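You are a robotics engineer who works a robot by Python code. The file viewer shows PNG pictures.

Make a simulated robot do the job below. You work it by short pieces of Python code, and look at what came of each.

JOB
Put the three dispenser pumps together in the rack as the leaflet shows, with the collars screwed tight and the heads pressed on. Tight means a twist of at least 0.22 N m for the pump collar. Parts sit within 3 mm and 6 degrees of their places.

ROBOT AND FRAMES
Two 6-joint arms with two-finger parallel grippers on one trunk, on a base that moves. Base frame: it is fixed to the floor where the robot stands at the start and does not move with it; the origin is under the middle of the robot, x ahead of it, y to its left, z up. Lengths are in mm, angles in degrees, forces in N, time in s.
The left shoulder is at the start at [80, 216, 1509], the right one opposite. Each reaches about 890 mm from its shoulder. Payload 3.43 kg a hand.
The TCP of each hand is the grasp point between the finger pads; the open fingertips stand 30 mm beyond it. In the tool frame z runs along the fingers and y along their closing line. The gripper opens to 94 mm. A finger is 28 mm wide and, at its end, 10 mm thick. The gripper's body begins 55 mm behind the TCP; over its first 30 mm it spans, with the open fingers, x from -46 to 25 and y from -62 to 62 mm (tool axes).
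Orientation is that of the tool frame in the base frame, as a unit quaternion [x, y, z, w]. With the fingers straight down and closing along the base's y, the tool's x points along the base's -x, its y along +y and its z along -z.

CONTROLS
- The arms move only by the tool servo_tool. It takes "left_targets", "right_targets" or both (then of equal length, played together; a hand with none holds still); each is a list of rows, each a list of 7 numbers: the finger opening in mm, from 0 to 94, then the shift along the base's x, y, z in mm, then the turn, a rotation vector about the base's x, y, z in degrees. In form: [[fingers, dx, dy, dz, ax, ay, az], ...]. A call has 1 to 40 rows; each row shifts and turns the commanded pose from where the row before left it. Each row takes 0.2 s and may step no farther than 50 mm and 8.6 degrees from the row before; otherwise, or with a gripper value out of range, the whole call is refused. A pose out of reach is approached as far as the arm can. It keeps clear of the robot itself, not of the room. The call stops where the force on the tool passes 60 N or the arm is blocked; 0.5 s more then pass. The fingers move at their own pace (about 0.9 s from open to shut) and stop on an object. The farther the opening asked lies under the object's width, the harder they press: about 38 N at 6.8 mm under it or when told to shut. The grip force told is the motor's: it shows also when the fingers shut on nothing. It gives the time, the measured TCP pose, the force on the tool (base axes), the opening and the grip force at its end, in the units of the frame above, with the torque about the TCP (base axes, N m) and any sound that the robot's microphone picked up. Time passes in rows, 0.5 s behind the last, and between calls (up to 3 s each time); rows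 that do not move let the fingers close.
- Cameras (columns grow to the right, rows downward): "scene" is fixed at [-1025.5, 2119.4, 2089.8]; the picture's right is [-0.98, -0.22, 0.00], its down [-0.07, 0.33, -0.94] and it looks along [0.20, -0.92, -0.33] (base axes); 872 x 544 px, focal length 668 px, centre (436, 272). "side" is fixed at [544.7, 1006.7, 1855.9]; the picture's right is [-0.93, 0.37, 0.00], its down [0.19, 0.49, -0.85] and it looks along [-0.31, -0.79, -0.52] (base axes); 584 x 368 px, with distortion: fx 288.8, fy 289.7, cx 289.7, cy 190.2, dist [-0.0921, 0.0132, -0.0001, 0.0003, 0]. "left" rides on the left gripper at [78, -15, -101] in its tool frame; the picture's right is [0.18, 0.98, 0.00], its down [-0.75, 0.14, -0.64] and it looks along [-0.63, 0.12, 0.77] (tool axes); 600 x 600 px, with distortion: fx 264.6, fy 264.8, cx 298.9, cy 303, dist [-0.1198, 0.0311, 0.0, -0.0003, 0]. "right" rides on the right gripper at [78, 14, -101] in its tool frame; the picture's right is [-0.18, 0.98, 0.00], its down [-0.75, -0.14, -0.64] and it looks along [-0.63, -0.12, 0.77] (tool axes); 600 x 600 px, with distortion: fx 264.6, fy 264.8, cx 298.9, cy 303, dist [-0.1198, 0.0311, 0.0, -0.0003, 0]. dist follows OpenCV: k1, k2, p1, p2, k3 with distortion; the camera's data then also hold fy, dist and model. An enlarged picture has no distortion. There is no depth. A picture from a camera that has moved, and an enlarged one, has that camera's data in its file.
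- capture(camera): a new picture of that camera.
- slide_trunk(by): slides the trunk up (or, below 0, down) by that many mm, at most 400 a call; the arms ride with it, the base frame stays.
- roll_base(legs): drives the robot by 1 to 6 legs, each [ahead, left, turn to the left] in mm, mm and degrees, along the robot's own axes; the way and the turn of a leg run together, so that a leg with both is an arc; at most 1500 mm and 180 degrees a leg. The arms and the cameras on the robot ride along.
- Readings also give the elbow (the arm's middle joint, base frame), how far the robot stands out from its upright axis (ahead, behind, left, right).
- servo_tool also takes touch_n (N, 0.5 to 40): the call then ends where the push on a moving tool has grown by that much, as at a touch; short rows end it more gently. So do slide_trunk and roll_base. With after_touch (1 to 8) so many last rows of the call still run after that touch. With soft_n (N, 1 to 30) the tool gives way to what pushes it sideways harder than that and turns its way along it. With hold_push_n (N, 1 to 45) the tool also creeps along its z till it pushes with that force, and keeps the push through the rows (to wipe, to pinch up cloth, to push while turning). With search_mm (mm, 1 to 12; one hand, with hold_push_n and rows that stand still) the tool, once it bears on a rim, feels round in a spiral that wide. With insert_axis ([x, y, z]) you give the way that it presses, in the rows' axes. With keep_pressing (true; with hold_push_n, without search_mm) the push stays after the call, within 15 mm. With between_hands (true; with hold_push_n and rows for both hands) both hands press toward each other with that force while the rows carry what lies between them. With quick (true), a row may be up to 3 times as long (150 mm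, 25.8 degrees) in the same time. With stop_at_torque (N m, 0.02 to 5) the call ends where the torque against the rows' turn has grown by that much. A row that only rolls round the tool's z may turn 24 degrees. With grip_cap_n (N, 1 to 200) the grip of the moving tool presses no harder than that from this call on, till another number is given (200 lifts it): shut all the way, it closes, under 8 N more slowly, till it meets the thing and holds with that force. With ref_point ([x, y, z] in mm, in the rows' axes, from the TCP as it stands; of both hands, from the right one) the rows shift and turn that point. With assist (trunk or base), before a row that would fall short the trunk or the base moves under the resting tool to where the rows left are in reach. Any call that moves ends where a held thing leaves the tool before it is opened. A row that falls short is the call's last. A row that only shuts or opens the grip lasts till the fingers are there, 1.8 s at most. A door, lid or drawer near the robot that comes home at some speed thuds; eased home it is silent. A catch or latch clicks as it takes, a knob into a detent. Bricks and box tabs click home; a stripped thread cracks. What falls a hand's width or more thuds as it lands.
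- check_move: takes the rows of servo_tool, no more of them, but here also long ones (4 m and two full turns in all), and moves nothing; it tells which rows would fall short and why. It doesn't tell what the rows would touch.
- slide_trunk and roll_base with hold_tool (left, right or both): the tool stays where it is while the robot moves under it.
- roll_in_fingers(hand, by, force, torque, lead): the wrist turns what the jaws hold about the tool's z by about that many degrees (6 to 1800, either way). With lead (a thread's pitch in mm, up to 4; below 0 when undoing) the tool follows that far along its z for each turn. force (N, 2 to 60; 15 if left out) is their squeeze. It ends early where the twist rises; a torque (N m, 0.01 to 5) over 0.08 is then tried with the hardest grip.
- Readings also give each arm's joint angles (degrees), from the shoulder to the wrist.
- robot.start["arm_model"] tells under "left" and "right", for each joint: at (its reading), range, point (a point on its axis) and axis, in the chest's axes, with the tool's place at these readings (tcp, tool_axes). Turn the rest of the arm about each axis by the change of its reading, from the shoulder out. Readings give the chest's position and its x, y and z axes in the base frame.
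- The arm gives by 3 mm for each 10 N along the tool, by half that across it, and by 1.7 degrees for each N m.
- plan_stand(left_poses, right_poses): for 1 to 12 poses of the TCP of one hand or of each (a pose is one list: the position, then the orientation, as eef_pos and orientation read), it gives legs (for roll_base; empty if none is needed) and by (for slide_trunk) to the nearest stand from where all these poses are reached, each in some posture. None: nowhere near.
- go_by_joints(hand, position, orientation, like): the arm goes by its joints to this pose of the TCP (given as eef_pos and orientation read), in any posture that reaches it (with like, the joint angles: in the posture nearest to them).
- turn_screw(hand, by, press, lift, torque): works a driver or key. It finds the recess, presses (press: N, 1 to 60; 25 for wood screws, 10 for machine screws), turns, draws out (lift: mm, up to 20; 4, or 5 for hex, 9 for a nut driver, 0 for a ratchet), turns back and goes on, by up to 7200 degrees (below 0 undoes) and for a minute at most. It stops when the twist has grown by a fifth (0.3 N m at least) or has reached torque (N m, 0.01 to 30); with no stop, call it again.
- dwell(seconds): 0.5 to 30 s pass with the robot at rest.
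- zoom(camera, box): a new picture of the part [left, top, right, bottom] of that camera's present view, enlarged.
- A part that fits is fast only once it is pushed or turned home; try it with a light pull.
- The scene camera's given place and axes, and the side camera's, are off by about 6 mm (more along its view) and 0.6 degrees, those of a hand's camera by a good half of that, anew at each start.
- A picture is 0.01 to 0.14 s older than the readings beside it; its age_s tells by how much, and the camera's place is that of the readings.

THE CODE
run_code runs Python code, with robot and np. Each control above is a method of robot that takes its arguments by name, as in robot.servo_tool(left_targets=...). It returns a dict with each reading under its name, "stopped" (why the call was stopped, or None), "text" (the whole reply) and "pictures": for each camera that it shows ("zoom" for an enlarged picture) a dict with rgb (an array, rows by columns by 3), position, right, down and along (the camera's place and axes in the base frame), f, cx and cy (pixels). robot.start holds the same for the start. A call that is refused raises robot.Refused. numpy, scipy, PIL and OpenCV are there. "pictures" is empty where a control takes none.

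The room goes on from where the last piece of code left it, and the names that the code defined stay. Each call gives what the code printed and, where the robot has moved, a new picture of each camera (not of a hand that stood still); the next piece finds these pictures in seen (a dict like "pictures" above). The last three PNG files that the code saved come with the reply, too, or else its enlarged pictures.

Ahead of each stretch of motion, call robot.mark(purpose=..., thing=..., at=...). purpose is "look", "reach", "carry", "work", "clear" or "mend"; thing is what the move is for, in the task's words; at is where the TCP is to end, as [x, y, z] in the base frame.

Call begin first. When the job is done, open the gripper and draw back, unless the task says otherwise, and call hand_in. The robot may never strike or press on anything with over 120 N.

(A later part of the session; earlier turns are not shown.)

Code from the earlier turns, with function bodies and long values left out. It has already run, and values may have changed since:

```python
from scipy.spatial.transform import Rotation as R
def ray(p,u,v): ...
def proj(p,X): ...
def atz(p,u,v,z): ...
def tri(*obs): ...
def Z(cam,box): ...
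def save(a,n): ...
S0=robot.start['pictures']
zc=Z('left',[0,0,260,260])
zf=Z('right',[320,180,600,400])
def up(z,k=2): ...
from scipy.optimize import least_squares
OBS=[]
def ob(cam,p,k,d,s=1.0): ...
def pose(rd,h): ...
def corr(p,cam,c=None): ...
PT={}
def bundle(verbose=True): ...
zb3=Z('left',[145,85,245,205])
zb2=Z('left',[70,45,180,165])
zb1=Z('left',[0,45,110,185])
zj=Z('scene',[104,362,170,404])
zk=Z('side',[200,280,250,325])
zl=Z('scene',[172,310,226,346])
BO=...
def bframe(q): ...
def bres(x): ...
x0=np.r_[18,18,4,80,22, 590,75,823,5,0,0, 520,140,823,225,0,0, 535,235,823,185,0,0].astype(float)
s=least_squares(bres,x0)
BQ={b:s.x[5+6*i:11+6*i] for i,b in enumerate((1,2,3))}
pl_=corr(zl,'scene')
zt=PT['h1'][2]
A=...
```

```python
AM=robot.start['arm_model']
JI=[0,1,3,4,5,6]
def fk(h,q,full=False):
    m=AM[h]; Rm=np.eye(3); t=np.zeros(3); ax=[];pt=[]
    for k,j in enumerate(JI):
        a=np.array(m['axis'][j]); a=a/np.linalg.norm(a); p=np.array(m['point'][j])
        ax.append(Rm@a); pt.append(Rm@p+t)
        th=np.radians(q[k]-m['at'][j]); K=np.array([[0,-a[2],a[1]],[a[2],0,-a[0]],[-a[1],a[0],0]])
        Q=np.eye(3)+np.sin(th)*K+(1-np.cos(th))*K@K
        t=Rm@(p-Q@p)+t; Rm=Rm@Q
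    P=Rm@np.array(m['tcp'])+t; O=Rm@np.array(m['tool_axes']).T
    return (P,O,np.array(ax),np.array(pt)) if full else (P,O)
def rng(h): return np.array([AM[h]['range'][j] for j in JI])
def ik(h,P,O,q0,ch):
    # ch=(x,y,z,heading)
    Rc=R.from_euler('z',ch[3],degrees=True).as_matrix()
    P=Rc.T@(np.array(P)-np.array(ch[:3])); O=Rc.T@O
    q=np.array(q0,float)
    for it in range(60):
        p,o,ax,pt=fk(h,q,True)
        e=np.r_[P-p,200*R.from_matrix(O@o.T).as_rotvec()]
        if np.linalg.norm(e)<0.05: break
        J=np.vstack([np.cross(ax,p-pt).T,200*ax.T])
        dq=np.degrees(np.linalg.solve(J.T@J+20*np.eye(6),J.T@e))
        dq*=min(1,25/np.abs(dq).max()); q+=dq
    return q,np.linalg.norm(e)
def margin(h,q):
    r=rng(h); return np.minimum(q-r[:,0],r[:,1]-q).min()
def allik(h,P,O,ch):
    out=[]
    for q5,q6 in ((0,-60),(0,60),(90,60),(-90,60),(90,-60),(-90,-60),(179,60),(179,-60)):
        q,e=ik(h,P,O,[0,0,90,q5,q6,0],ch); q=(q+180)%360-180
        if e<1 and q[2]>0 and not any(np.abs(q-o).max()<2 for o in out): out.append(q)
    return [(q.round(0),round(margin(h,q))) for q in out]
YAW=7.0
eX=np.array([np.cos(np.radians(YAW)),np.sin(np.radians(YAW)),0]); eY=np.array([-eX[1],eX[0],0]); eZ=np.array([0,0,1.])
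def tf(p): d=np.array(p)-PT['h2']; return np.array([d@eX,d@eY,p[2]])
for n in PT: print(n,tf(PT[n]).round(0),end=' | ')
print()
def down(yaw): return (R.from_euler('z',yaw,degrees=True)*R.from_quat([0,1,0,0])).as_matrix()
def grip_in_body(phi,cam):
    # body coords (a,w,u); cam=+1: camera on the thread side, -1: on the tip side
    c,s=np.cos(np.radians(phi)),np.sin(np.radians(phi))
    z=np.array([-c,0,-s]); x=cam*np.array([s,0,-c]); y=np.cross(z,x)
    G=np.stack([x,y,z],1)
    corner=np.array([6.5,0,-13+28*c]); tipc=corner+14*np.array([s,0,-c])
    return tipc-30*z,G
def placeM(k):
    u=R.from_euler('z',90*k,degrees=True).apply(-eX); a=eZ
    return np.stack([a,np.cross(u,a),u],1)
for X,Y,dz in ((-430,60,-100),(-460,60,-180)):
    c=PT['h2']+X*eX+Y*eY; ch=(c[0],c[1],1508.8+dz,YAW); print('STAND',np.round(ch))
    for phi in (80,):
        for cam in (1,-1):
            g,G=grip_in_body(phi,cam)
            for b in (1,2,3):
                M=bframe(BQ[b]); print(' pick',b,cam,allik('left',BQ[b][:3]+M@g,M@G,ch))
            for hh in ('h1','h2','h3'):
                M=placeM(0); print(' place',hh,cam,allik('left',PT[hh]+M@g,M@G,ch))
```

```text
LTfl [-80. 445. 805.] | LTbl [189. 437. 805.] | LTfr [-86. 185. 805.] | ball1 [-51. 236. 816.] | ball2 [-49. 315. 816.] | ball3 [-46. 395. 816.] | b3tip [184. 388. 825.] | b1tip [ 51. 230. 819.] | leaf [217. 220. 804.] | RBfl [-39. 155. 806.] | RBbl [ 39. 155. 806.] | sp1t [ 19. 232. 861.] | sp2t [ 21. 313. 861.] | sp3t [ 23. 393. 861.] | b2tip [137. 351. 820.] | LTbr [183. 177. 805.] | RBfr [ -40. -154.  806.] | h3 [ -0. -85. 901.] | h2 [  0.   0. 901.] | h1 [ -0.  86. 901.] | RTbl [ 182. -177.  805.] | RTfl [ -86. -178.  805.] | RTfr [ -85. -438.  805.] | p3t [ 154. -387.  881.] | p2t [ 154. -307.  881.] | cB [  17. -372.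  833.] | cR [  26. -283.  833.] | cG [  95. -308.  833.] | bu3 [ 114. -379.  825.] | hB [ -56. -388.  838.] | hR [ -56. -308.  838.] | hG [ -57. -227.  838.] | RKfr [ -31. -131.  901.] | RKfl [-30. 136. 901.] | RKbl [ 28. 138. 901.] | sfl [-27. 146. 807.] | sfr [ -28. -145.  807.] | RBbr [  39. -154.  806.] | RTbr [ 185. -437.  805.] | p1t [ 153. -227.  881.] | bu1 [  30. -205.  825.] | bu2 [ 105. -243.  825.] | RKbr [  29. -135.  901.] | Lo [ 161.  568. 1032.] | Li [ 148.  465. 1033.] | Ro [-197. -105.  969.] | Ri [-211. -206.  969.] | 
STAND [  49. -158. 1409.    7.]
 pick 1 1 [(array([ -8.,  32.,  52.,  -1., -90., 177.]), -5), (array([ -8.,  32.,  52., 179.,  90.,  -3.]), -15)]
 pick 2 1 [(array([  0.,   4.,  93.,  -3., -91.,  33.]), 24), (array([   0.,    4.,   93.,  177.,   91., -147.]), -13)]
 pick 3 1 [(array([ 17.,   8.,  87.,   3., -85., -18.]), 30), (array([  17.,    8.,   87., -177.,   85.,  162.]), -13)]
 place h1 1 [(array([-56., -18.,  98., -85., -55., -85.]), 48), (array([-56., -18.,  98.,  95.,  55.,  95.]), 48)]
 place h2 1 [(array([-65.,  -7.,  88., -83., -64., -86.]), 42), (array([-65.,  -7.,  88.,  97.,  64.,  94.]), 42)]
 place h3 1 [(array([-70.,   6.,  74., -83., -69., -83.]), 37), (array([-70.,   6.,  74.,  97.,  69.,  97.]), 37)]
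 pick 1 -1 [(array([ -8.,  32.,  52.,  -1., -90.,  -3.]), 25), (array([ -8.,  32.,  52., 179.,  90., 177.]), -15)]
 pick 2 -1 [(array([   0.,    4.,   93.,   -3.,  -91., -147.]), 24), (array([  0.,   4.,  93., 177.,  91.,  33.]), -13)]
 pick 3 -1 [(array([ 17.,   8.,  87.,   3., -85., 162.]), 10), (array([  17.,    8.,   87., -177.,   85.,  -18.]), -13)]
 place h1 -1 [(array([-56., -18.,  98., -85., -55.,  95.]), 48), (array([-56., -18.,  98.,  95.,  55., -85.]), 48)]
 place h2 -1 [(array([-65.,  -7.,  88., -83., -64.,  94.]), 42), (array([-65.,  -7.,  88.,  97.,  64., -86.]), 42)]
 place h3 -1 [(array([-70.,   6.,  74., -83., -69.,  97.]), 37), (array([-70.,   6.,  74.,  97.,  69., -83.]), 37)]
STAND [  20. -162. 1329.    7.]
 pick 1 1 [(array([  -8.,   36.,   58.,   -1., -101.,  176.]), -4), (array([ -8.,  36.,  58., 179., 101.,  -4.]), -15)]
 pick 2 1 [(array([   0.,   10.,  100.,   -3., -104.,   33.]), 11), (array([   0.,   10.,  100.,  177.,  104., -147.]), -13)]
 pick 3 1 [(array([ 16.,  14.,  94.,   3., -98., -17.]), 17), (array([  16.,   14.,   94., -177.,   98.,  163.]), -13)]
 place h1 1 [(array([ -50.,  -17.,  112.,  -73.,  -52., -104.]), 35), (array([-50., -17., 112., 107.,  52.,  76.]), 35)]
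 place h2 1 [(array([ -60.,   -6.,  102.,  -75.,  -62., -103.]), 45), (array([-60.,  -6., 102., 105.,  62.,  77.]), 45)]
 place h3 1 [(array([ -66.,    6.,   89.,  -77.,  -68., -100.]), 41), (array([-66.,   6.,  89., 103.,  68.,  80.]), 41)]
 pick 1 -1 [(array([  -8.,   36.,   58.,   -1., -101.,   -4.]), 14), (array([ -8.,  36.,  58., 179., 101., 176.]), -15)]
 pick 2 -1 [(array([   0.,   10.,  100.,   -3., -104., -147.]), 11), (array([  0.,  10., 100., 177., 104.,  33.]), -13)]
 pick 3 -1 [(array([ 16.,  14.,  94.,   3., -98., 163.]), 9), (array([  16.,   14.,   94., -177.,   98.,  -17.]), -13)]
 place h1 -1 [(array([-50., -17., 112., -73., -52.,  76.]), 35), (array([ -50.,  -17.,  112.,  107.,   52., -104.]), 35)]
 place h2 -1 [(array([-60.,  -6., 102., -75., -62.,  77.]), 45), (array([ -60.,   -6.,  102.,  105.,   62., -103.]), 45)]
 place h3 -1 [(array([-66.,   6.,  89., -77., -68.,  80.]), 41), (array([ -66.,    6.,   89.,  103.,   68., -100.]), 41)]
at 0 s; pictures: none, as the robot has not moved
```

```python
def pt(n,z): return np.r_[PT[n][:2],z]
TL=[];TR=[]
for b,cam in ((3,1),(2,1),(1,-1)):
    g,G=grip_in_body(80,cam); M=bframe(BQ[b]); TL.append((f'b{b}',BQ[b][:3]+M@g,M@G,[0,10,90,0,-90,0]))
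    hh={3:'h3',2:'h2',1:'h1'}[b]; M=placeM(0)
    for dz in (0,100): TL.append((f'{hh}+{dz}',PT[hh]+M@g+dz*eZ,M@G,[-60,-7,90,-85,-60,-85*cam]))
q0=[0,10,90,0,-90,0]
for n in('ball1','ball3'): TL.append((n,pt(n,840),down(YAW),q0))
for n in('sp1t','sp3t'): TL.append((n,pt(n,1005),down(YAW),q0))
for n in('h1','h3'):
    for z in (955,1010): TL.append((n+str(z),pt(n,z),down(YAW),q0))
for n,z in(('p3t',885),('p1t',885),('bu3',843),('bu1',843),('hG',850),('hB',850),('hG',980),('h1',1035),('h3',1035),('h1',940),('h3',940)): TR.append((n+str(z),pt(n,z),down(YAW),q0))
def score(h,T,ch):
    w=(999,'')
    for n,P,O,q0 in T:
        q,e=ik(h,P,O,q0,ch)
        m=-99 if e>1 else min(margin(h,q),q[2]-20)
        if m<w[0]: w=(round(m),n)
    return w
for X in (-490,-460,-430,-400):
    for Y in (140,70,0,-70):
        s_=f'{X} {Y}: '
        for dz in (0,-40,-80):
            c=PT['h2']+X*eX+Y*eY; ch=(c[0],c[1],1508.8+dz,YAW)
            s_+=f"  [{dz}] L{score('left',TL,ch)} R{score('right',TR,ch)}"
        print(s_)
```

```text
-490 140:   [0] L(-99, 'h3+0') R(-99, 'p3t885')  [-40] L(-99, 'h3+0') R(-99, 'p3t885')  [-80] L(-99, 'b1') R(-99, 'p3t885')
-490 70:   [0] L(-99, 'h3+0') R(-99, 'p3t885')  [-40] L(-99, 'b1') R(-99, 'p3t885')  [-80] L(-99, 'b1') R(-99, 'p3t885')
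-490 0:   [0] L(-99, 'b1') R(-99, 'p3t885')  [-40] L(-99, 'b1') R(-99, 'p3t885')  [-80] L(-99, 'b1') R(-9, 'h31035')
-490 -70:   [0] L(-99, 'b3') R(-99, 'p3t885')  [-40] L(-99, 'b1') R(-99, 'p3t885')  [-80] L(-99, 'b1') R(-7, 'h31035')
-460 140:   [0] L(-99, 'h3+0') R(-99, 'p3t885')  [-40] L(-99, 'h3+0') R(-99, 'p3t885')  [-80] L(-99, 'b1') R(-99, 'p3t885')
-460 70:   [0] L(-99, 'b1') R(-99, 'p3t885')  [-40] L(-99, 'b1') R(-99, 'p3t885')  [-80] L(-5, 'sp1t') R(-11, 'h31035')
-460 0:   [0] L(-99, 'b1') R(-99, 'p3t885')  [-40] L(-99, 'b1') R(-4, 'h31035')  [-80] L(-6, 'h11010') R(-10, 'h31035')
-460 -70:   [0] L(-99, 'b1') R(-99, 'p3t885')  [-40] L(-99, 'b1') R(-2, 'h31035')  [-80] L(-7, 'h11010') R(-9, 'h31035')
-430 140:   [0] L(-99, 'h3+0') R(-99, 'p3t885')  [-40] L(-99, 'b1') R(-99, 'p3t885')  [-80] L(-7, 'sp3t') R(-13, 'h31035')
-430 70:   [0] L(-99, 'b1') R(-99, 'p3t885')  [-40] L(0, 'sp1t') R(-6, 'h31035')  [-80] L(-7, 'sp1t') R(-13, 'h31035')
-430 0:   [0] L(-99, 'b1') R(2, 'h31035')  [-40] L(-1, 'h11010') R(-5, 'h31035')  [-80] L(-8, 'h11010') R(-12, 'h31035')
-430 -70:   [0] L(-99, 'b1') R(3, 'h31035')  [-40] L(-1, 'h11010') R(-4, 'h31035')  [-80] L(-8, 'h11010') R(-10, 'h31035')
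-400 140:   [0] L(-99, 'h3+0') R(-99, 'p3t885')  [-40] L(0, 'sp3t') R(-6, 'h31035')  [-80] L(-8, 'sp3t') R(-14, 'h31035')
-400 70:   [0] L(-8, 'b1') R(1, 'h31035')  [-40] L(0, 'h11010') R(-6, 'h31035')  [-80] L(-8, 'sp1t') R(-14, 'h31035')
-400 0:   [0] L(6, 'h11010') R(1, 'h31035')  [-40] L(-1, 'h11010') R(-6, 'h31035')  [-80] L(-9, 'h11010') R(-13, 'h31035')
-400 -70:   [0] L(2, 'b1') R(2, 'h31035')  [-40] L(-2, 'h11010') R(-5, 'h31035')  [-80] L(-9, 'h11010') R(-12, 'h31035')
at 0 s; pictures: none, as the robot has not moved
```

```python
sc=corr(S0['scene'],'scene'); rc=corr(S0['right'],'right'); sd=corr(S0['side'],'side')
print('other table corners',atz(sc,277,303,800),atz(sc,487,313,800),atz(rc,83,287,800),tri((sc,277,303),(rc,83,287)))
for z in (150,250): print('base front',[atz(rc,u,v,z).round() for u,v in ((350,87),(400,86),(315,60))])
print('legs',atz(rc,245,185,0),atz(rc,198,162,0),atz(rc,467,118,0))
Z('scene',[20,380,400,544]);
```

```text
other table corners [ 400.69 -744.29  800.  ] [-645.62 -846.46  800.  ] [ 377.04 -698.89  800.  ] (array([ 354.17, -648.15,  842.72]), [1.2077607054630863, 1.207760705462956])
base front [array([ 224., -183.,  150.]), array([245., -37., 150.]), array([ 143., -274.,  150.])]
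base front [array([ 224., -199.,  250.]), array([242., -68., 250.]), array([ 152., -280.,  250.])]
legs [ 476.73 -604.94    0.  ] [ 351.84 -758.93    0.  ] [380.37 258.65   0.  ]
at 0 s; pictures: 029_zoom.png
```

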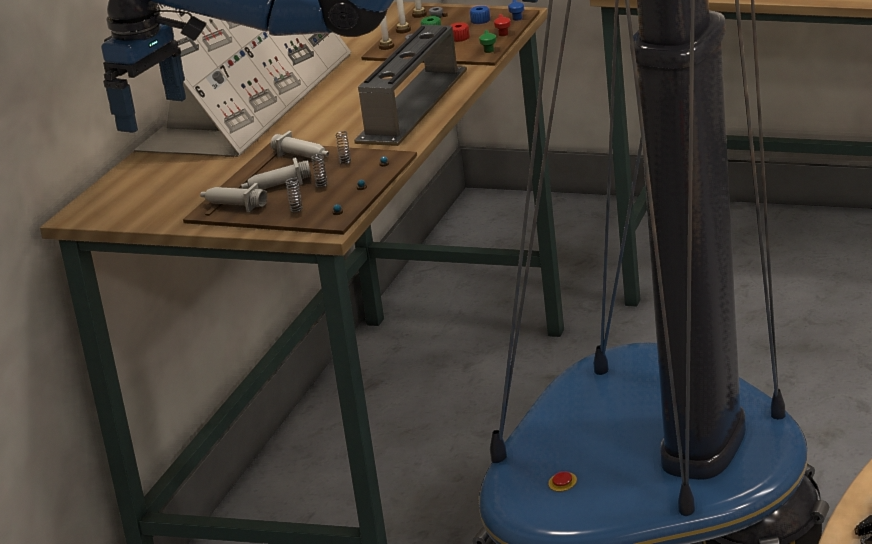

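```python
robot.mark(purpose='reach',thing='pump bodies on the left tray (stand square to the rack)',at=[612,215,1063])
rd=robot.roll_base(legs=[[72,-217,7]])
print(rd['text'])
```

```text
time_s: 1.9
left_eef_pos: [605.4, 228.0, 1061.8]
left_orientation: [-0.063, 0.998, -0.002, 0.001]
left_ft_force: [-0.6, 0.6, 1.0]
left_torque: [-0.02, 0.01, -0.01]
left_finger_gap: 94.0
left_grip_force: 0.1
left_joint angles: [16.6, 27.6, 0.0, 80.6, 0.0, -108.2, -16.6]
left_elbow: [320.0, 102.1, 1205.1]
right_eef_pos: [424.1, -512.2, 1001.4]
right_orientation: [-0.062, 0.998, -0.002, 0.0]
right_ft_force: [-0.5, 0.0, 0.3]
right_torque: [-0.02, -0.01, -0.01]
right_finger_gap: 93.9
right_grip_force: 0.0
right_joint angles: [31.4, -14.9, 0.0, 121.6, 0.0, -106.8, -31.4]
right_elbow: [136.6, -388.0, 1150.1]
trunk travel left (down, up): [-840.0, 0.0]
robot x, y, heading: [85.2, -209.6, 7.2]
stands out: [619.0, 387.0, 428.0, 408.0]
chest position: [81.8, -201.5, 1508.5]
chest axes: [[0.9922, 0.1244, 0.001], [-0.1244, 0.9922, -0.0038], [-0.0015, 0.0036, 1.0]]
at 2 s; pictures: scene, right, left, side
```

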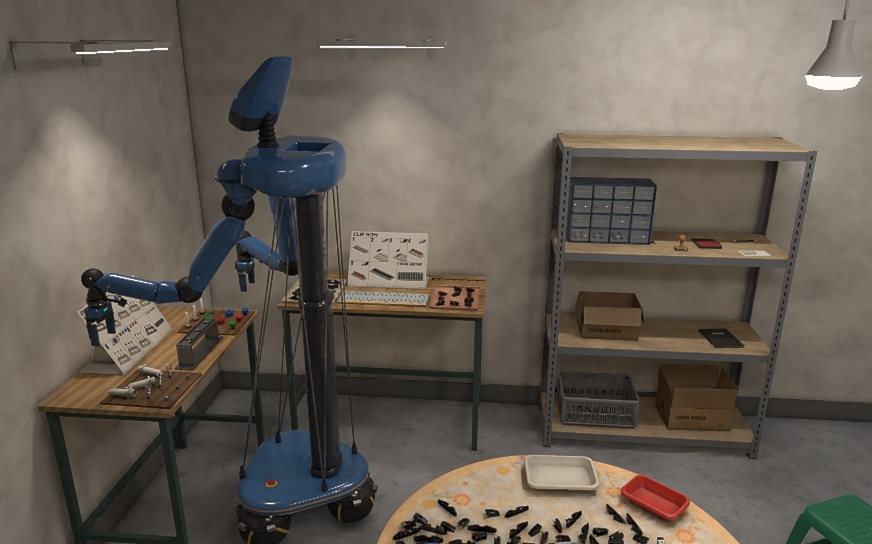

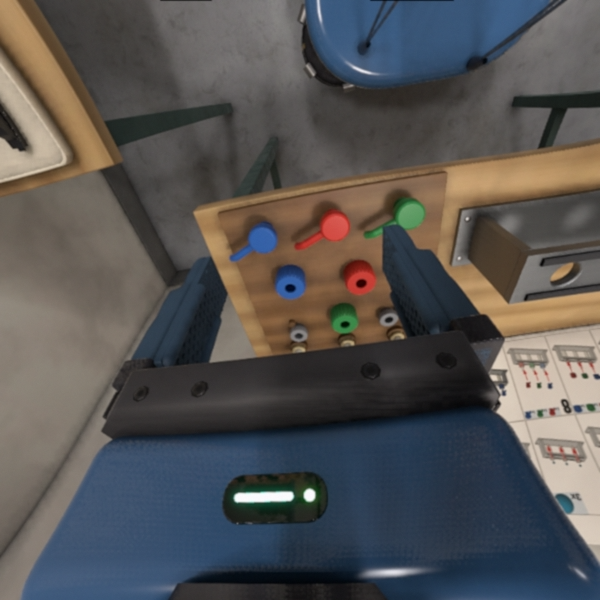

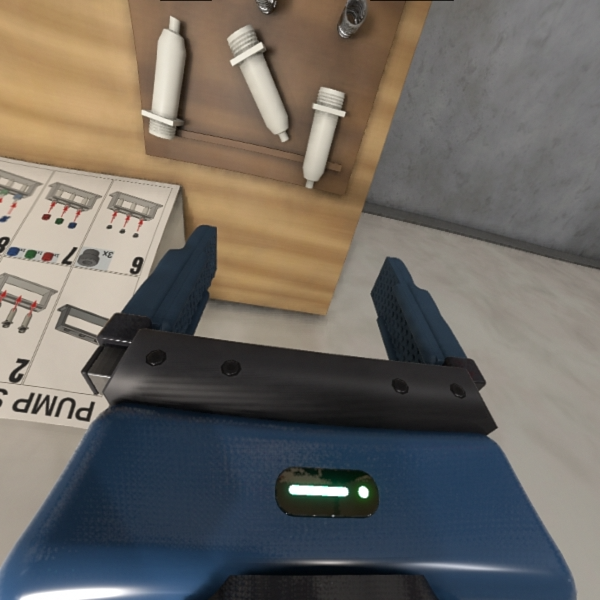

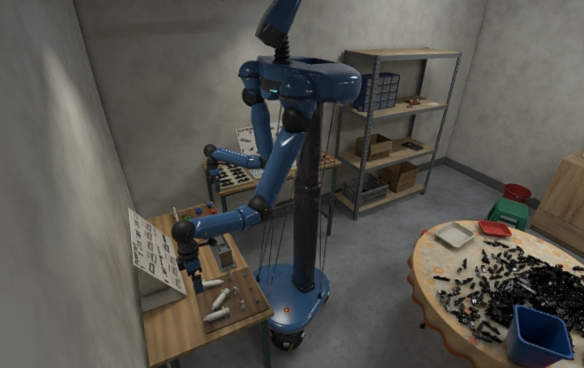

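```python
c=robot.capture(camera='left'); print(c['text'], c.keys()); print(c['pictures']['left']['position'],seen['left']['position'],rd['left_eef_pos'])
zm=Z('left',[125,0,385,215]); zn=Z('right',[200,170,430,370]); zo=Z('right',[420,160,600,330])
save(up(zm),'m.png'); save(up(zn),'n.png'); save(up(zo),'o.png')
```

```text
taken dict_keys(['stopped', 'text', 'taken', 'pictures'])
[ 529.4  202.9 1164. ] [ 529.4  202.9 1164. ] [605.4, 228.0, 1061.8]
at 2 s; pictures: m.png, n.png, o.png
```

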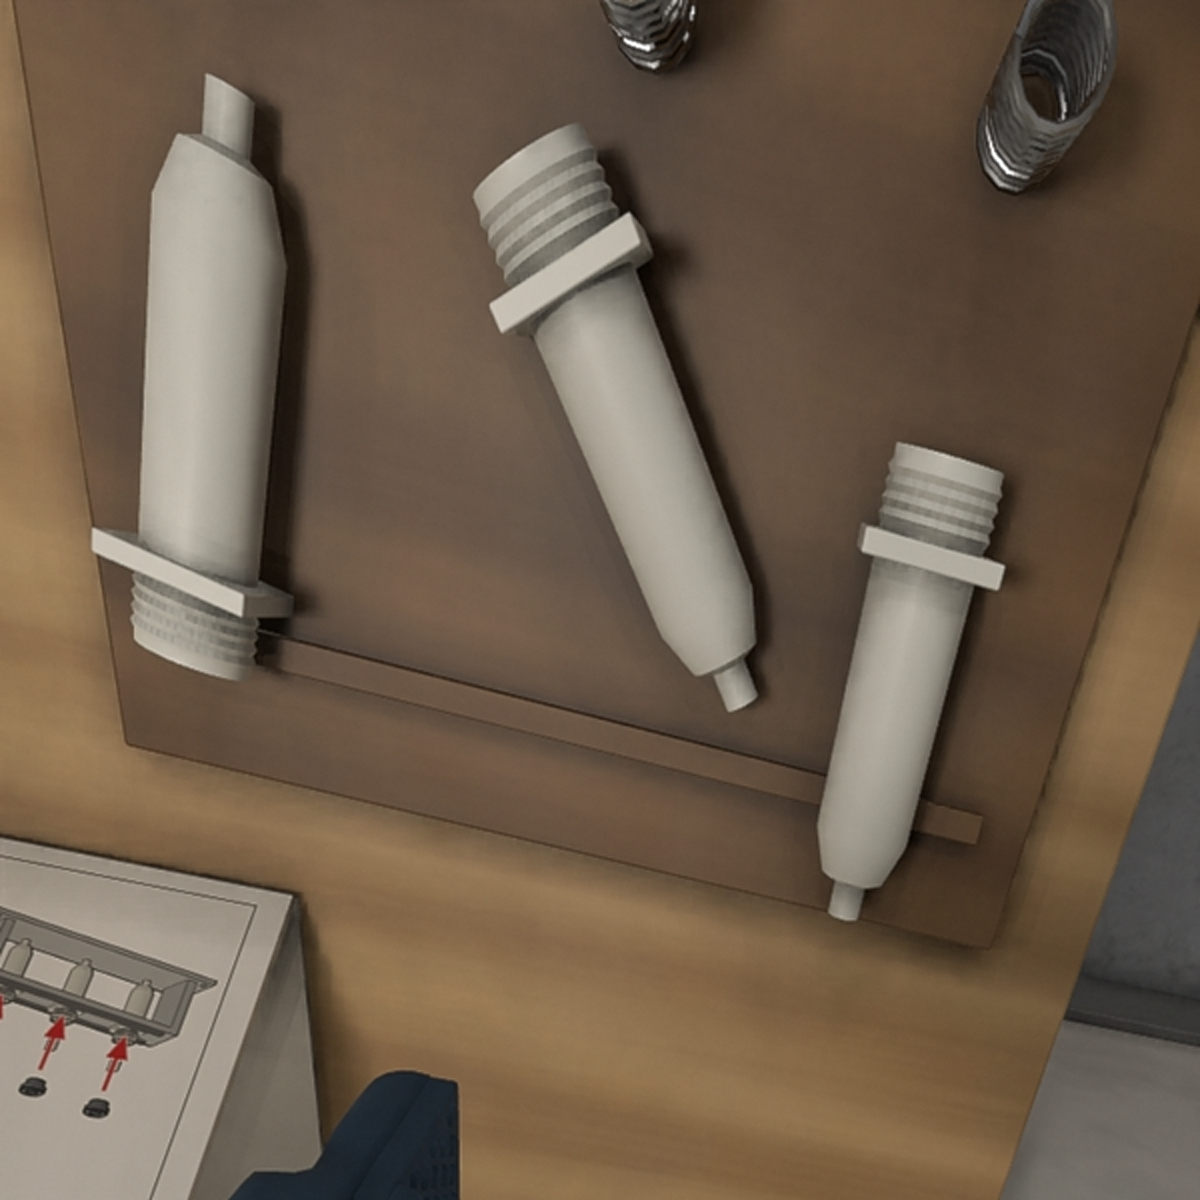

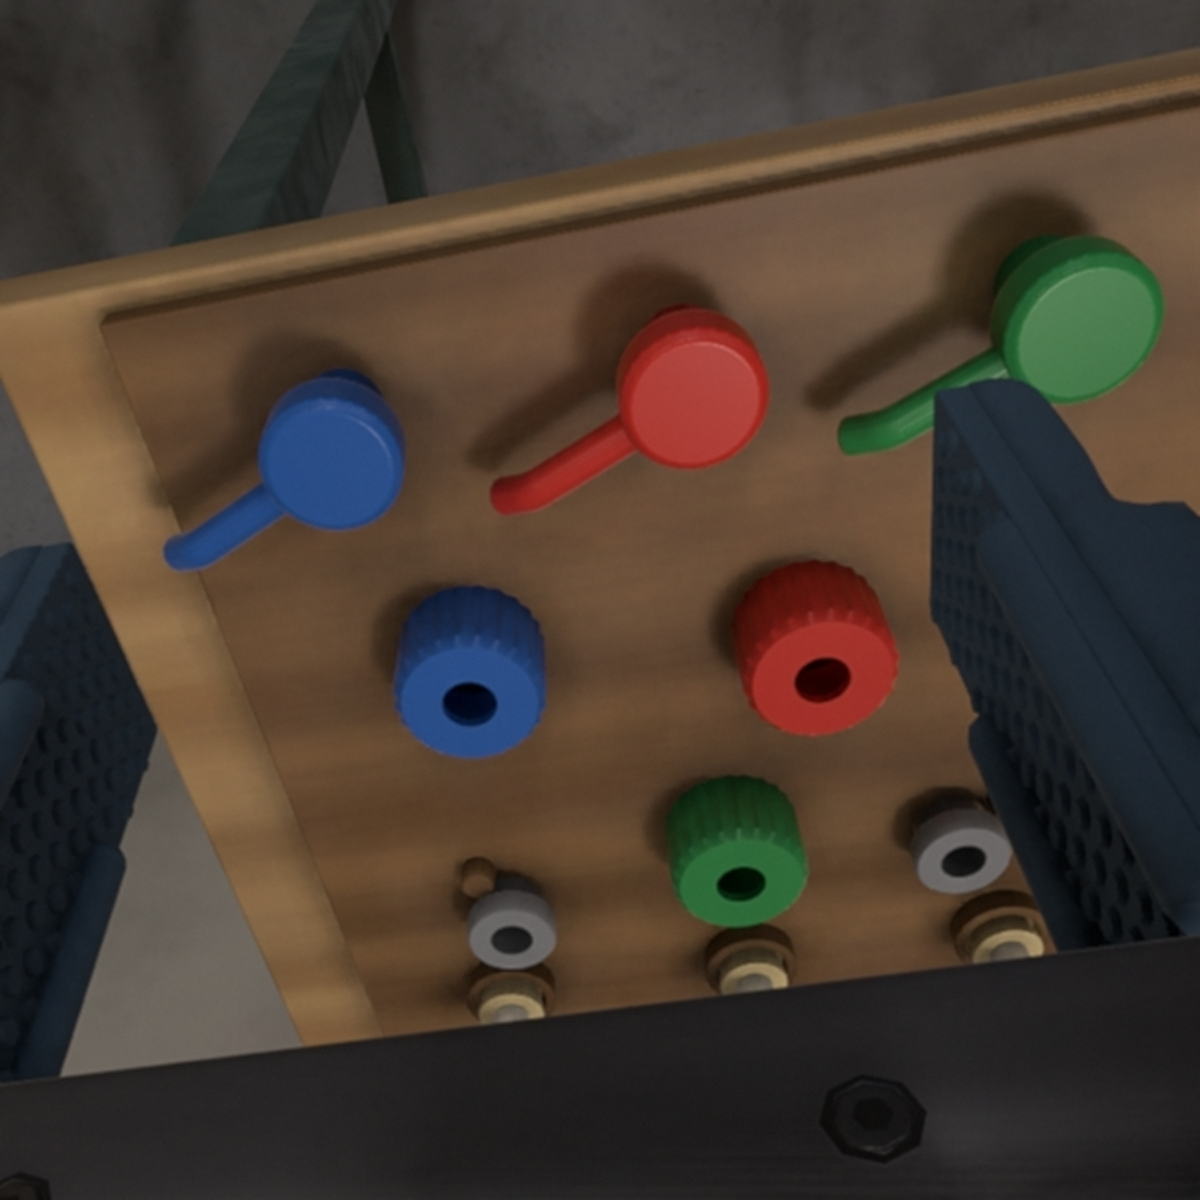

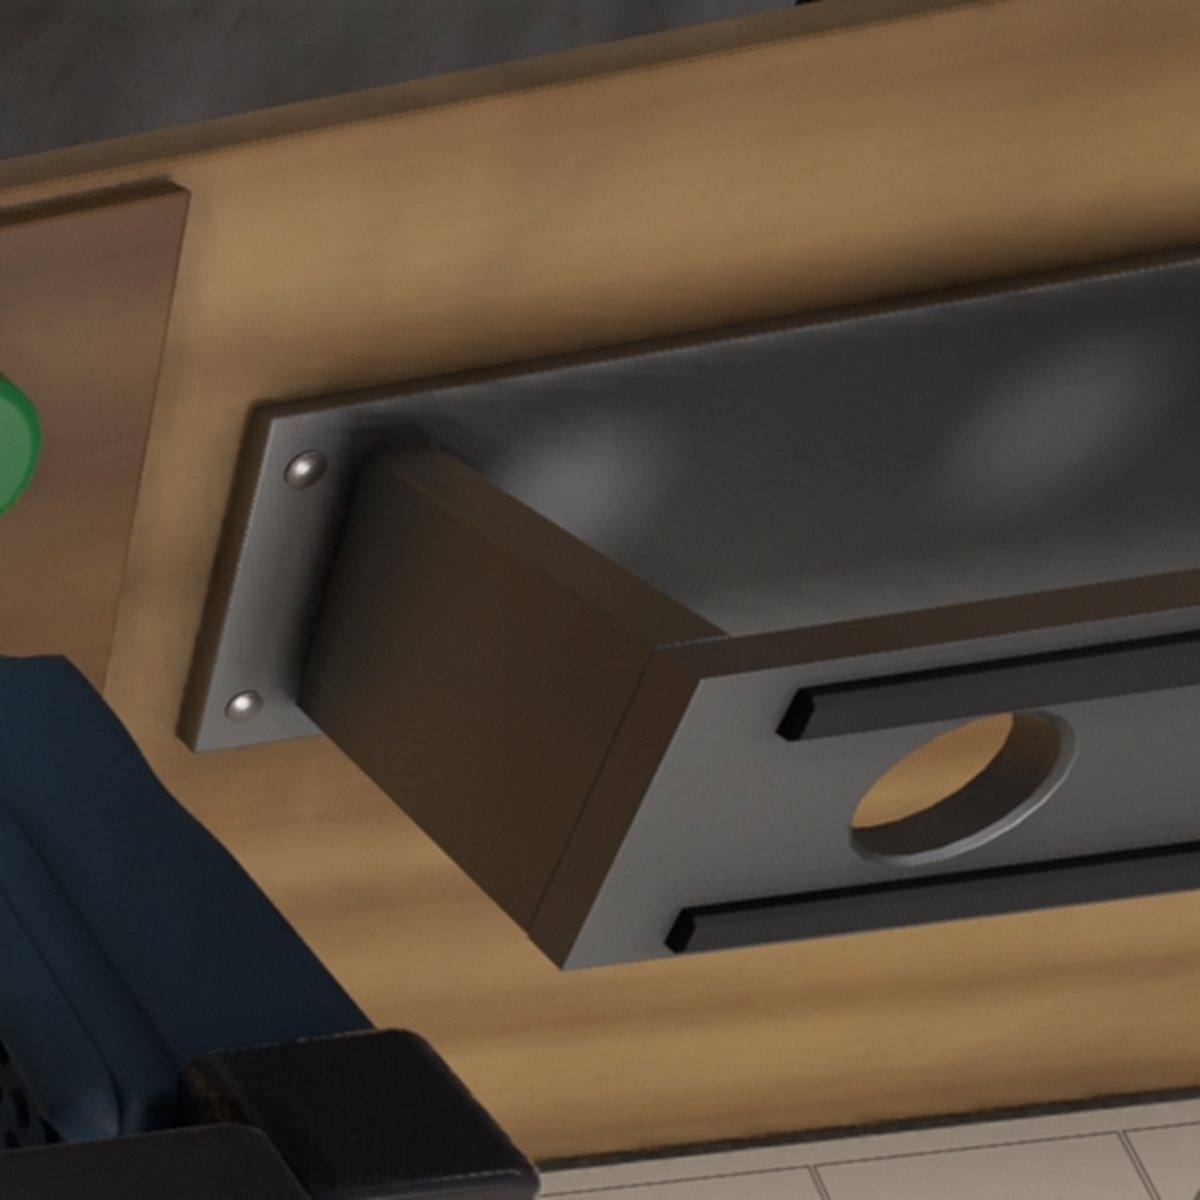

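```python
BO[3].append(('left',zm,{('m',1,'T'):(865,524),('m',1,'B'):(861,551),('p',1,'T'):(1006,564),('p',1,'B'):(1000,590),'tip':(843,912)}))
BO[2].append(('left',zm,{('m',1,'T'):(489,303),('m',1,'B'):(502,333),('p',1,'T'):(630,211),('p',1,'B'):(643,241),'tip':(743,702)}))
BO[1].append(('left',zm,{('m',1,'B'):(92,527),('m',1,'T'):(92,551),('p',1,'B'):(245,593),('p',1,'T'):(243,617),('p',-1,'B'):(294,595),('p',-1,'T'):(292,617),'tip':(230,88)}))
OBS[:]=[o for o in OBS if o[4] not in('leaf','b3f1','b3f2','b1f1','b1f2') and not(o[0]=='side' and o[4]=='RBfl')]
for b in BO:
    for cam,p,d in BO[b]:
        ob(cam,p,2,{f'B{b}'+(k if isinstance(k,str) else f'{k[0]}{k[1]}{k[2]}'):v for k,v in d.items()},1.5 if cam=='scene' else 1.0)
ob('left',zm,2,dict(LTbl=(989,948),LTbr=(127,744),bar1=(982,815),bar2=(975,844),leafT=(293,894)),0.7)
ob('left',zb3,2,dict(bar1=(947,849),bar2=(948,909),LTbl=(1065,1115)),1.5); ob('left',zc,2,dict(leafT=(477,966)),1)
ob('scene',zj,2,dict(bar1=(206,988),bar2=(155,987),leafT=(545,313)),1.5); ob('right',zf,2,dict(leafT=(976,845)),1)
ob('right',zn,2,dict(RTfr=(102,325),hB=(332,467),hR=(694,402),hG=(1083,333),cB=(469,703),cR=(822,679),cG=(741,883),bu3=(511,939),bu2=(963,860)),0.8)
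ob('right',zo,2,dict(RTfl=(189,191),RBfr=(272,419),RBbr=(196,751),RKfr=(700,680),RKbr=(564,969),sfr=(305,468),h3=(965,790)),1)
ob('scene',zl,2,dict(RKfl=(609,1071),RKbl=(178,1054),RKfr=(1421,255),RKbr=(1022,233),h1=(558,896),h2=(828,632),h3=(1082,380),cR=(1498,251),cG=(1131,167),bu3=(1201,30),RTbl=(221,660),RBfr=(1607,788)),1.5)
old=dict(PT); bundle()
s=least_squares(bres,s.x); print(s.x[:5]); BQ={b:s.x[5+6*i:11+6*i] for i,b in enumerate((1,2,3))}; print(BQ); print(np.sqrt((s.fun**2).mean()),np.abs(s.fun).max())
def camtool(p,h,rd):
    P,Q=pose(rd,h); M=np.stack([p['right'],p['down'],p['along']],1)
    return Q.inv().apply(p['position']-P),Q.inv().as_matrix()@M
np.set_printoptions(precision=4)
for h in('left','right'):
    print(h,*camtool(S0[h],h,robot.start),*camtool(seen[h],h,rd),sep='\n')
np.set_printoptions(precision=2)
```

```text
{'scene': array([-0.4 ,  0.53,  0.22, -4.69,  5.82, -3.96]), 'side': array([ -0.53,   0.12,   0.12, -11.01,  -5.18,   1.89]), 'left': array([ 0.07, -0.55,  0.18, -2.8 ,  3.41,  2.24]), 'right': array([-0.44,  0.1 ,  0.36, -0.9 , -4.14,  1.94])}
LTfl [352.7 265.9 805.4] | LTbl [622.5 289.  805.4] | LTfr [376.    7.7 805.3] | ball1 [406.   61.1 815. ] | ball2 [398.9 140.5 815. ] | ball3 [392.2 220.1 815. ] | b3tip [622.6 239.7 824.3] | b1tip [507.8  67.1 819. ] | RBfl [426.9 -18.5 805.9] | RBbl [505.1  -7.8 805.9] | sp1t [476.1  65.3 860.3] | sp2t [468.2 146.2 860.3] | sp3t [461.7 226.2 860.3] | b2tip [580.1 197.1 819. ] | LTbr [644.8  29.2 805.4] | RBfr [ 462.3 -323.3  805.9] | h3 [ 492.4 -249.2  900.8] | h2 [ 483.7 -166.4  900.5] | h1 [473.7 -81.6 900.5] | RTbl [ 686.9 -321.5  805.4] | RTfl [ 419.2 -352.7  805.4] | RTfr [ 451.8 -607.8  805.5] | p3t [ 681.1 -531.   881.5] | p2t [ 671.8 -451.7  881.6] | cB [ 543.6 -531.1  833.6] | cR [ 542.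  -442.1  833.5] | cG [ 613.3 -458.9  833.6] | bu3 [ 640.7 -526.7  826. ] | hB [ 473.7 -555.   838.5] | hR [ 463.6 -477.1  838.5] | hG [ 453.8 -398.5  838.4] | RKfr [ 469.2 -302.3  900.2] | RKfl [438.1 -34.9 900.5] | RKbl [496.8 -27.5 900.5] | sfl [439.9 -25.1 805.6] | sfr [ 472.5 -313.6  806.8] | RBbr [ 540.5 -314.3  806. ] | RTbr [ 718.2 -578.3  805.4] | p1t [ 662.2 -372.8  881.6] | bu1 [ 536.4 -366.2  825.8] | bu2 [ 616.1 -393.4  825.9] | RKbr [ 527.9 -295.   900.6] | Lo [ 576.4  416.2 1032.8] | Li [ 573.8  314.1 1033.8] | Ro [ 299.8 -293.4  968.4] | Ri [ 298.6 -395.9  968.9] | B3m1T [535.  214.9 839.9] | B3m1B [539.8 215.3 840. ] | B3p1T [532.  248.9 840. ] | B3p1B [536.7 249.1 840.2] | B3p-1T [531.9 248.9 807.3] | B3p-1B [536.9 249.1 807.1] | B3tip [622.2 239.1 823.3] | B2m1T [524.3 126.6 840.3] | B2m1B [527.9 129.6 840. ] | B2p1T [502.5 152.3 840. ] | B2p1B [505.9 155.7 840.6] | B2p-1T [500.8 150.9 807. ] | B2p-1B [504.3 153.9 807. ] | B2tip [580.4 196.2 817.1] | B1m1B [589.4  41.7 839.9] | B1m1T [593.9  41.1 839.9] | B1p1B [591.7  76.2 840.7] | B1p1T [596.5  75.5 840.7] | B1p-1B [594.2  75.7 806.9] | B1p-1T [599.2  75.  807.2] | B1tip [507.7  66.2 817.9] | bar1 [587.2 270.9 809.8] | bar2 [595.  271.7 809.7] | leafT [672.8  76.1 804.8] | 
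rms 0.6877221450147604 [('scene', 'RTfr', array([-3. ,  0.6])), ('right', 'RBfr', array([ 2.3, -0.7])), ('scene', 'B1p1B', array([ 2.8, -0.7])), ('scene', 'B1p-1B', array([ 2.3, -0.7])), ('left', 'leafT', array([2.1, 0.5])), ('left', 'bar1', array([-2.2, -0.1])), ('right', 'RBbr', array([-4. , -0.4]))]
[16.98 16.56  4.68 84.41 21.02]
{1: array([591.69,  58.86, 823.67,  -4.76,   4.01,   0.2 ]), 2: array([516.09, 141.77, 823.48, 220.36,   3.7 ,   0.11]), 3: array([538.11, 232.11, 823.47, 184.74,   0.11,   0.17])}
0.34737091230695966 1.4578149765395236
left
[  79.4     -13.802  -100.9726]
[[ 0.1845 -0.753  -0.6317]
 [ 0.9828  0.1393  0.1209]
 [-0.0031 -0.6431  0.7658]]
[  78.3748  -15.7647 -102.2728]
[[ 0.1835 -0.7558 -0.6285]
 [ 0.9831  0.1404  0.1182]
 [-0.001  -0.6396  0.7687]]
right
[  77.    12.8 -102.5]
[[-0.1853 -0.7533 -0.631 ]
 [ 0.9827 -0.1406 -0.1206]
 [ 0.0021 -0.6424  0.7664]]
[  78.022    14.1616 -101.238 ]
[[-0.1823 -0.7523 -0.6331]
 [ 0.9833 -0.1402 -0.1164]
 [-0.0012 -0.6437  0.7653]]
at 2 s; pictures: none, as the robot has not moved
```

```python
def grid(ims,ncol):
    h=max(i.shape[0] for i in ims); w=max(i.shape[1] for i in ims)
    out=np.zeros((h*((len(ims)+ncol-1)//ncol),w*ncol,3),np.uint8)
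    for k,i in enumerate(ims): out[(k//ncol)*h:(k//ncol)*h+i.shape[0],(k%ncol)*w:(k%ncol)*w+i.shape[1]]=i
    return out
def gam(a,g=0.55): return (255*(a/255.)**g).astype(np.uint8)
fl1=Z('left',[145,215,255,325]); fl2=Z('left',[350,245,460,355]); fr1=Z('right',[145,245,255,355]); fr2=Z('right',[350,215,460,325])
save(gam(grid([fl1['rgb'],fl2['rgb'],fr1['rgb'],fr2['rgb']],2)),'fing.png')
zp=Z('scene',[75,300,135,352]); save(gam(up(zp),0.7),'p.png')
zq=Z('side',[170,250,220,300]); save(gam(up(zq),0.7),'q.png')
```

```text
at 2 s; pictures: fing.png, p.png, q.png
```

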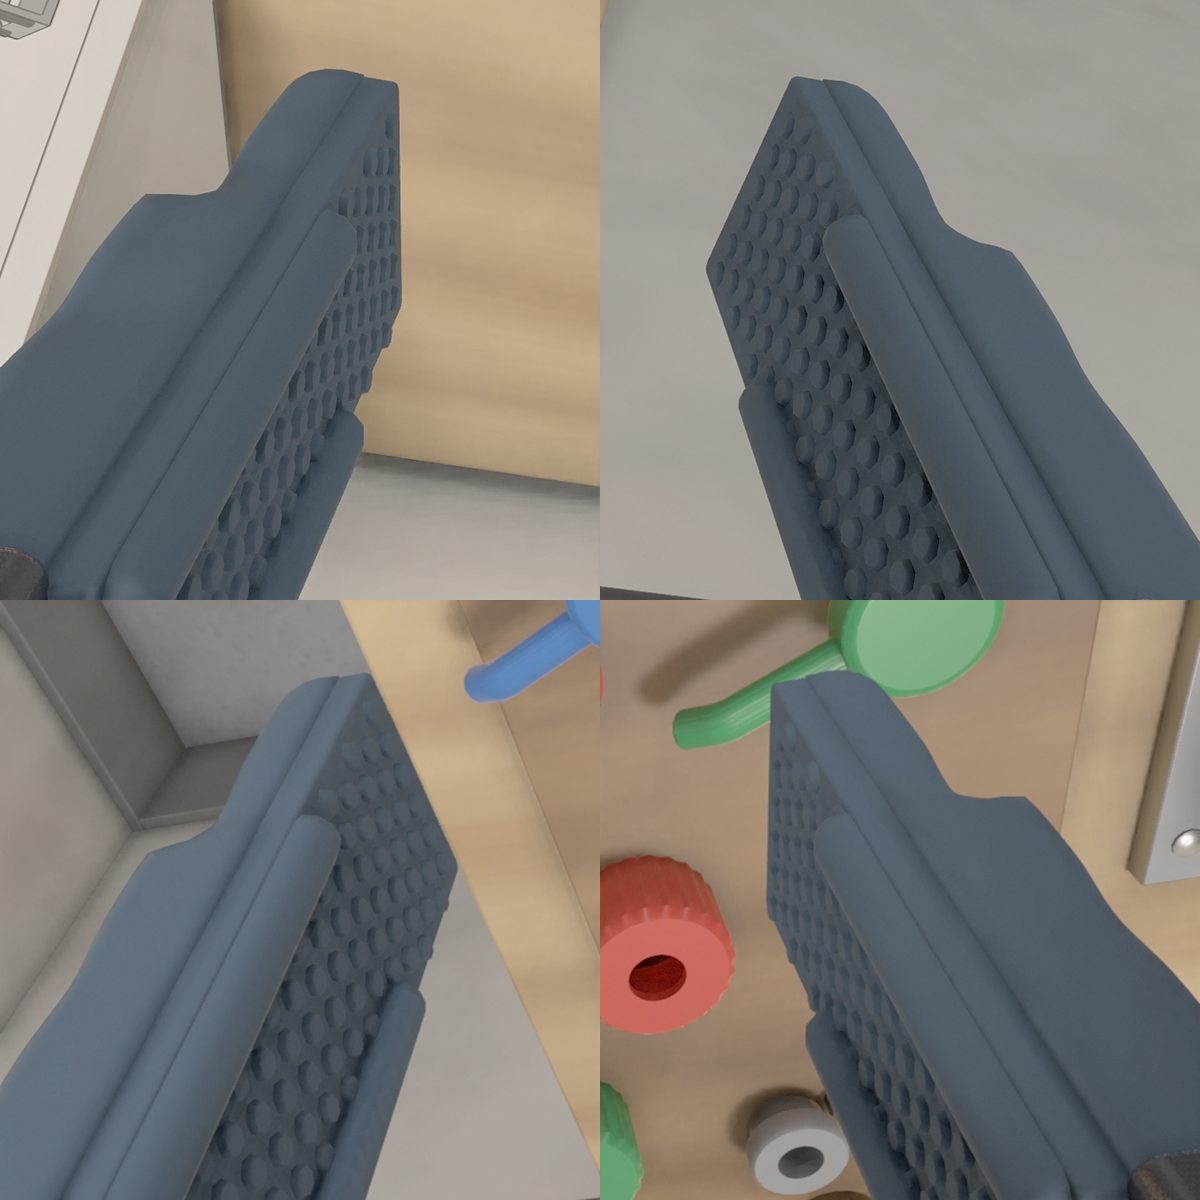

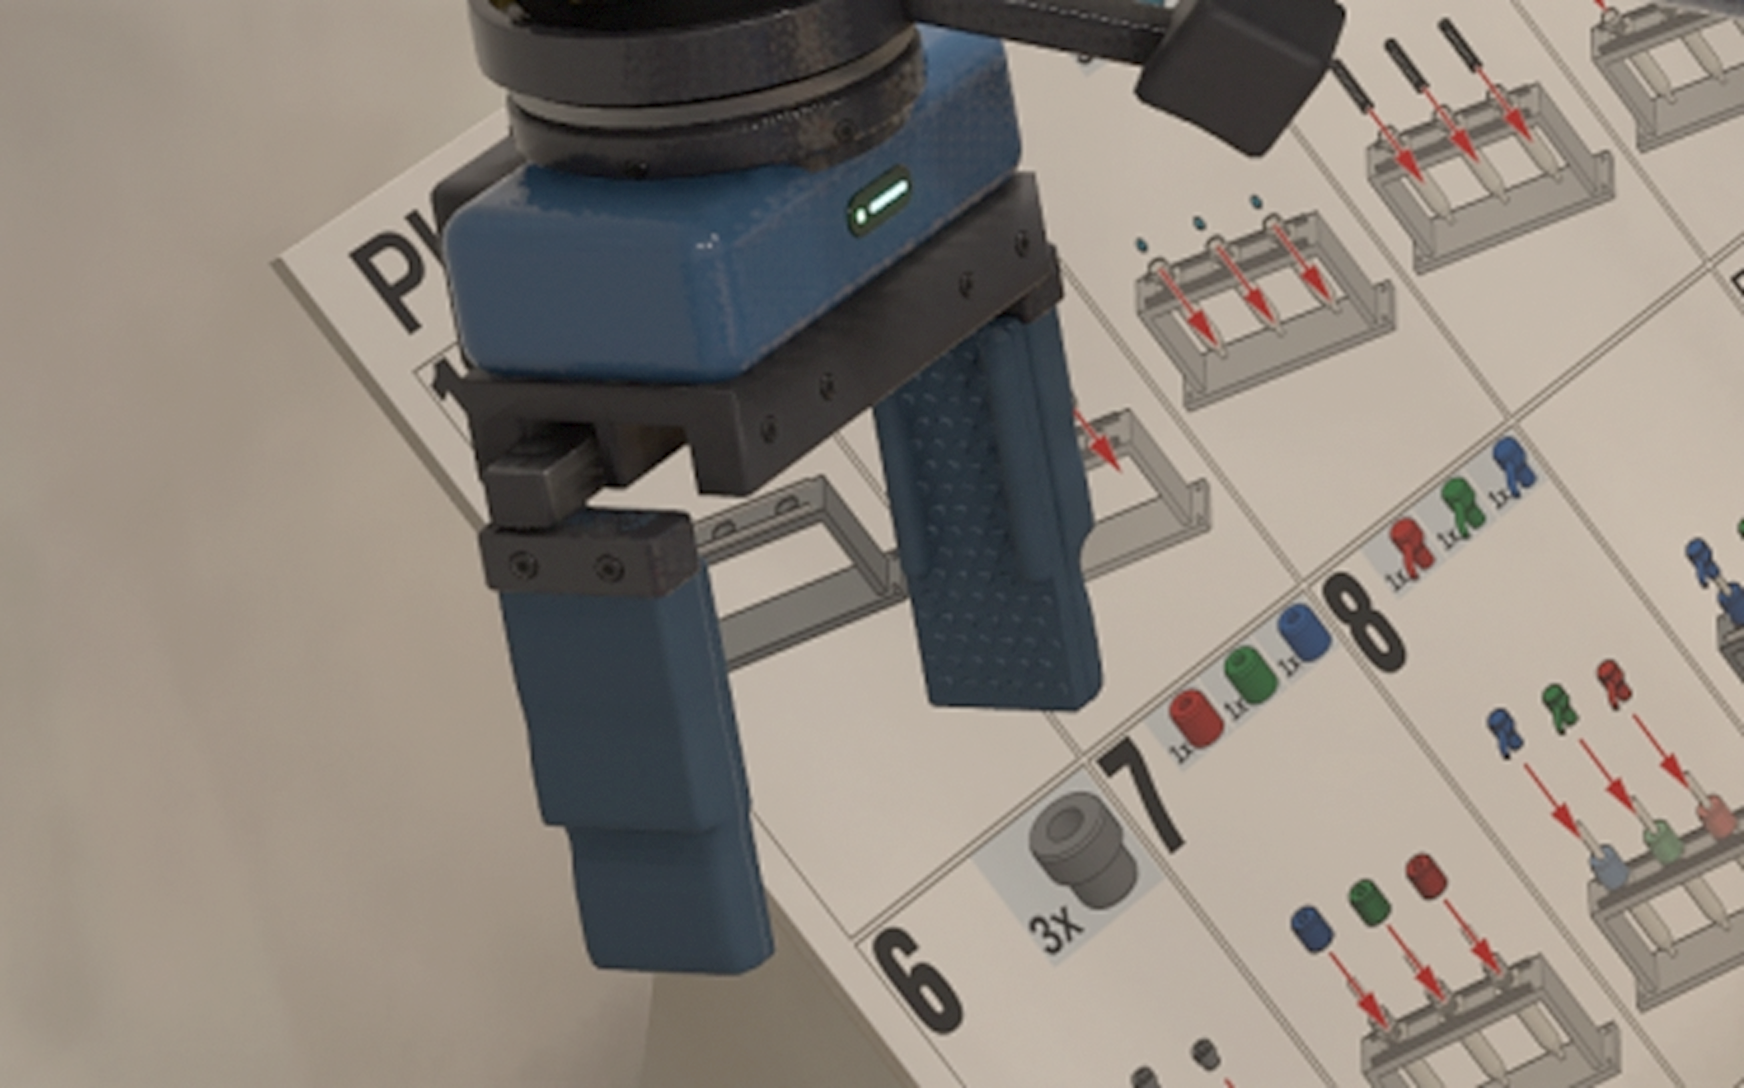

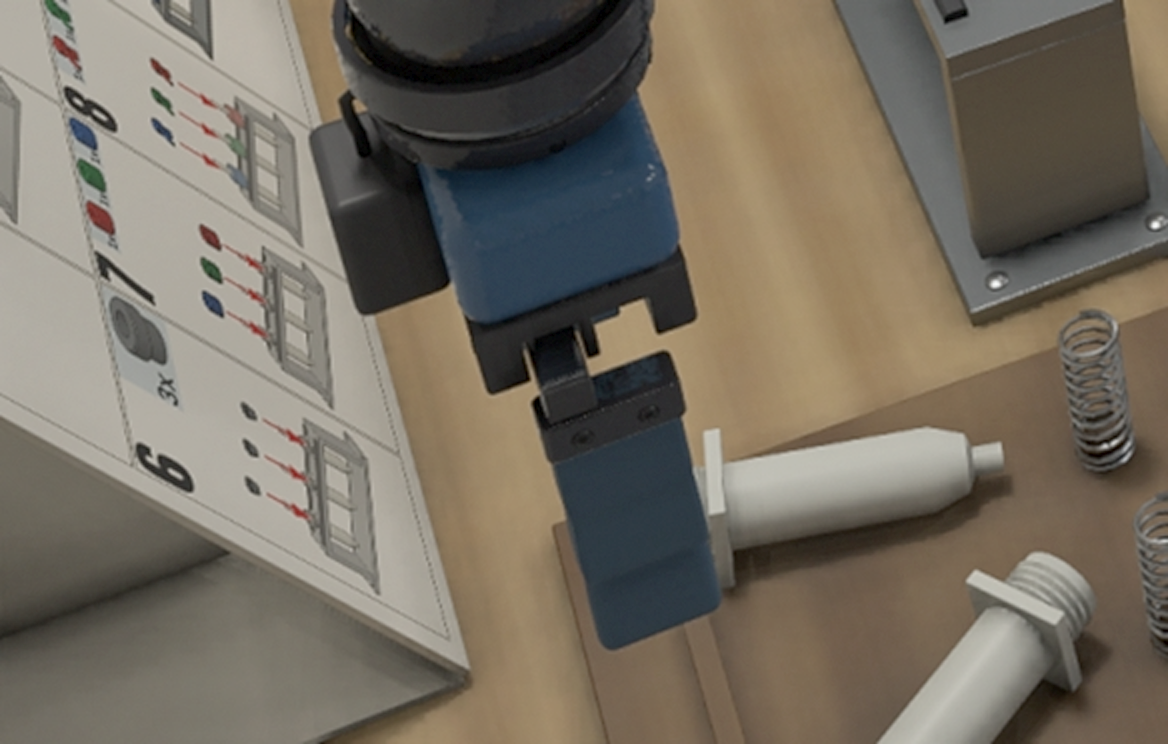

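```python
sl1=Z('left',[135,310,245,420]); sl2=Z('left',[375,335,485,445]); sr1=Z('right',[115,335,225,445]); sr2=Z('right',[355,310,465,420])
save(gam(grid([sl1['rgb'],sl2['rgb'],sr1['rgb'],sr2['rgb']],2),0.45),'scr.png')
zr=Z('scene',[222,252,276,296]); save(gam(up(zr),0.6),'r.png')
zs2=Z('side',[195,160,245,210]); save(gam(up(zs2),0.6),'s.png')
```

```text
at 2 s; pictures: scr.png, r.png, s.png
```

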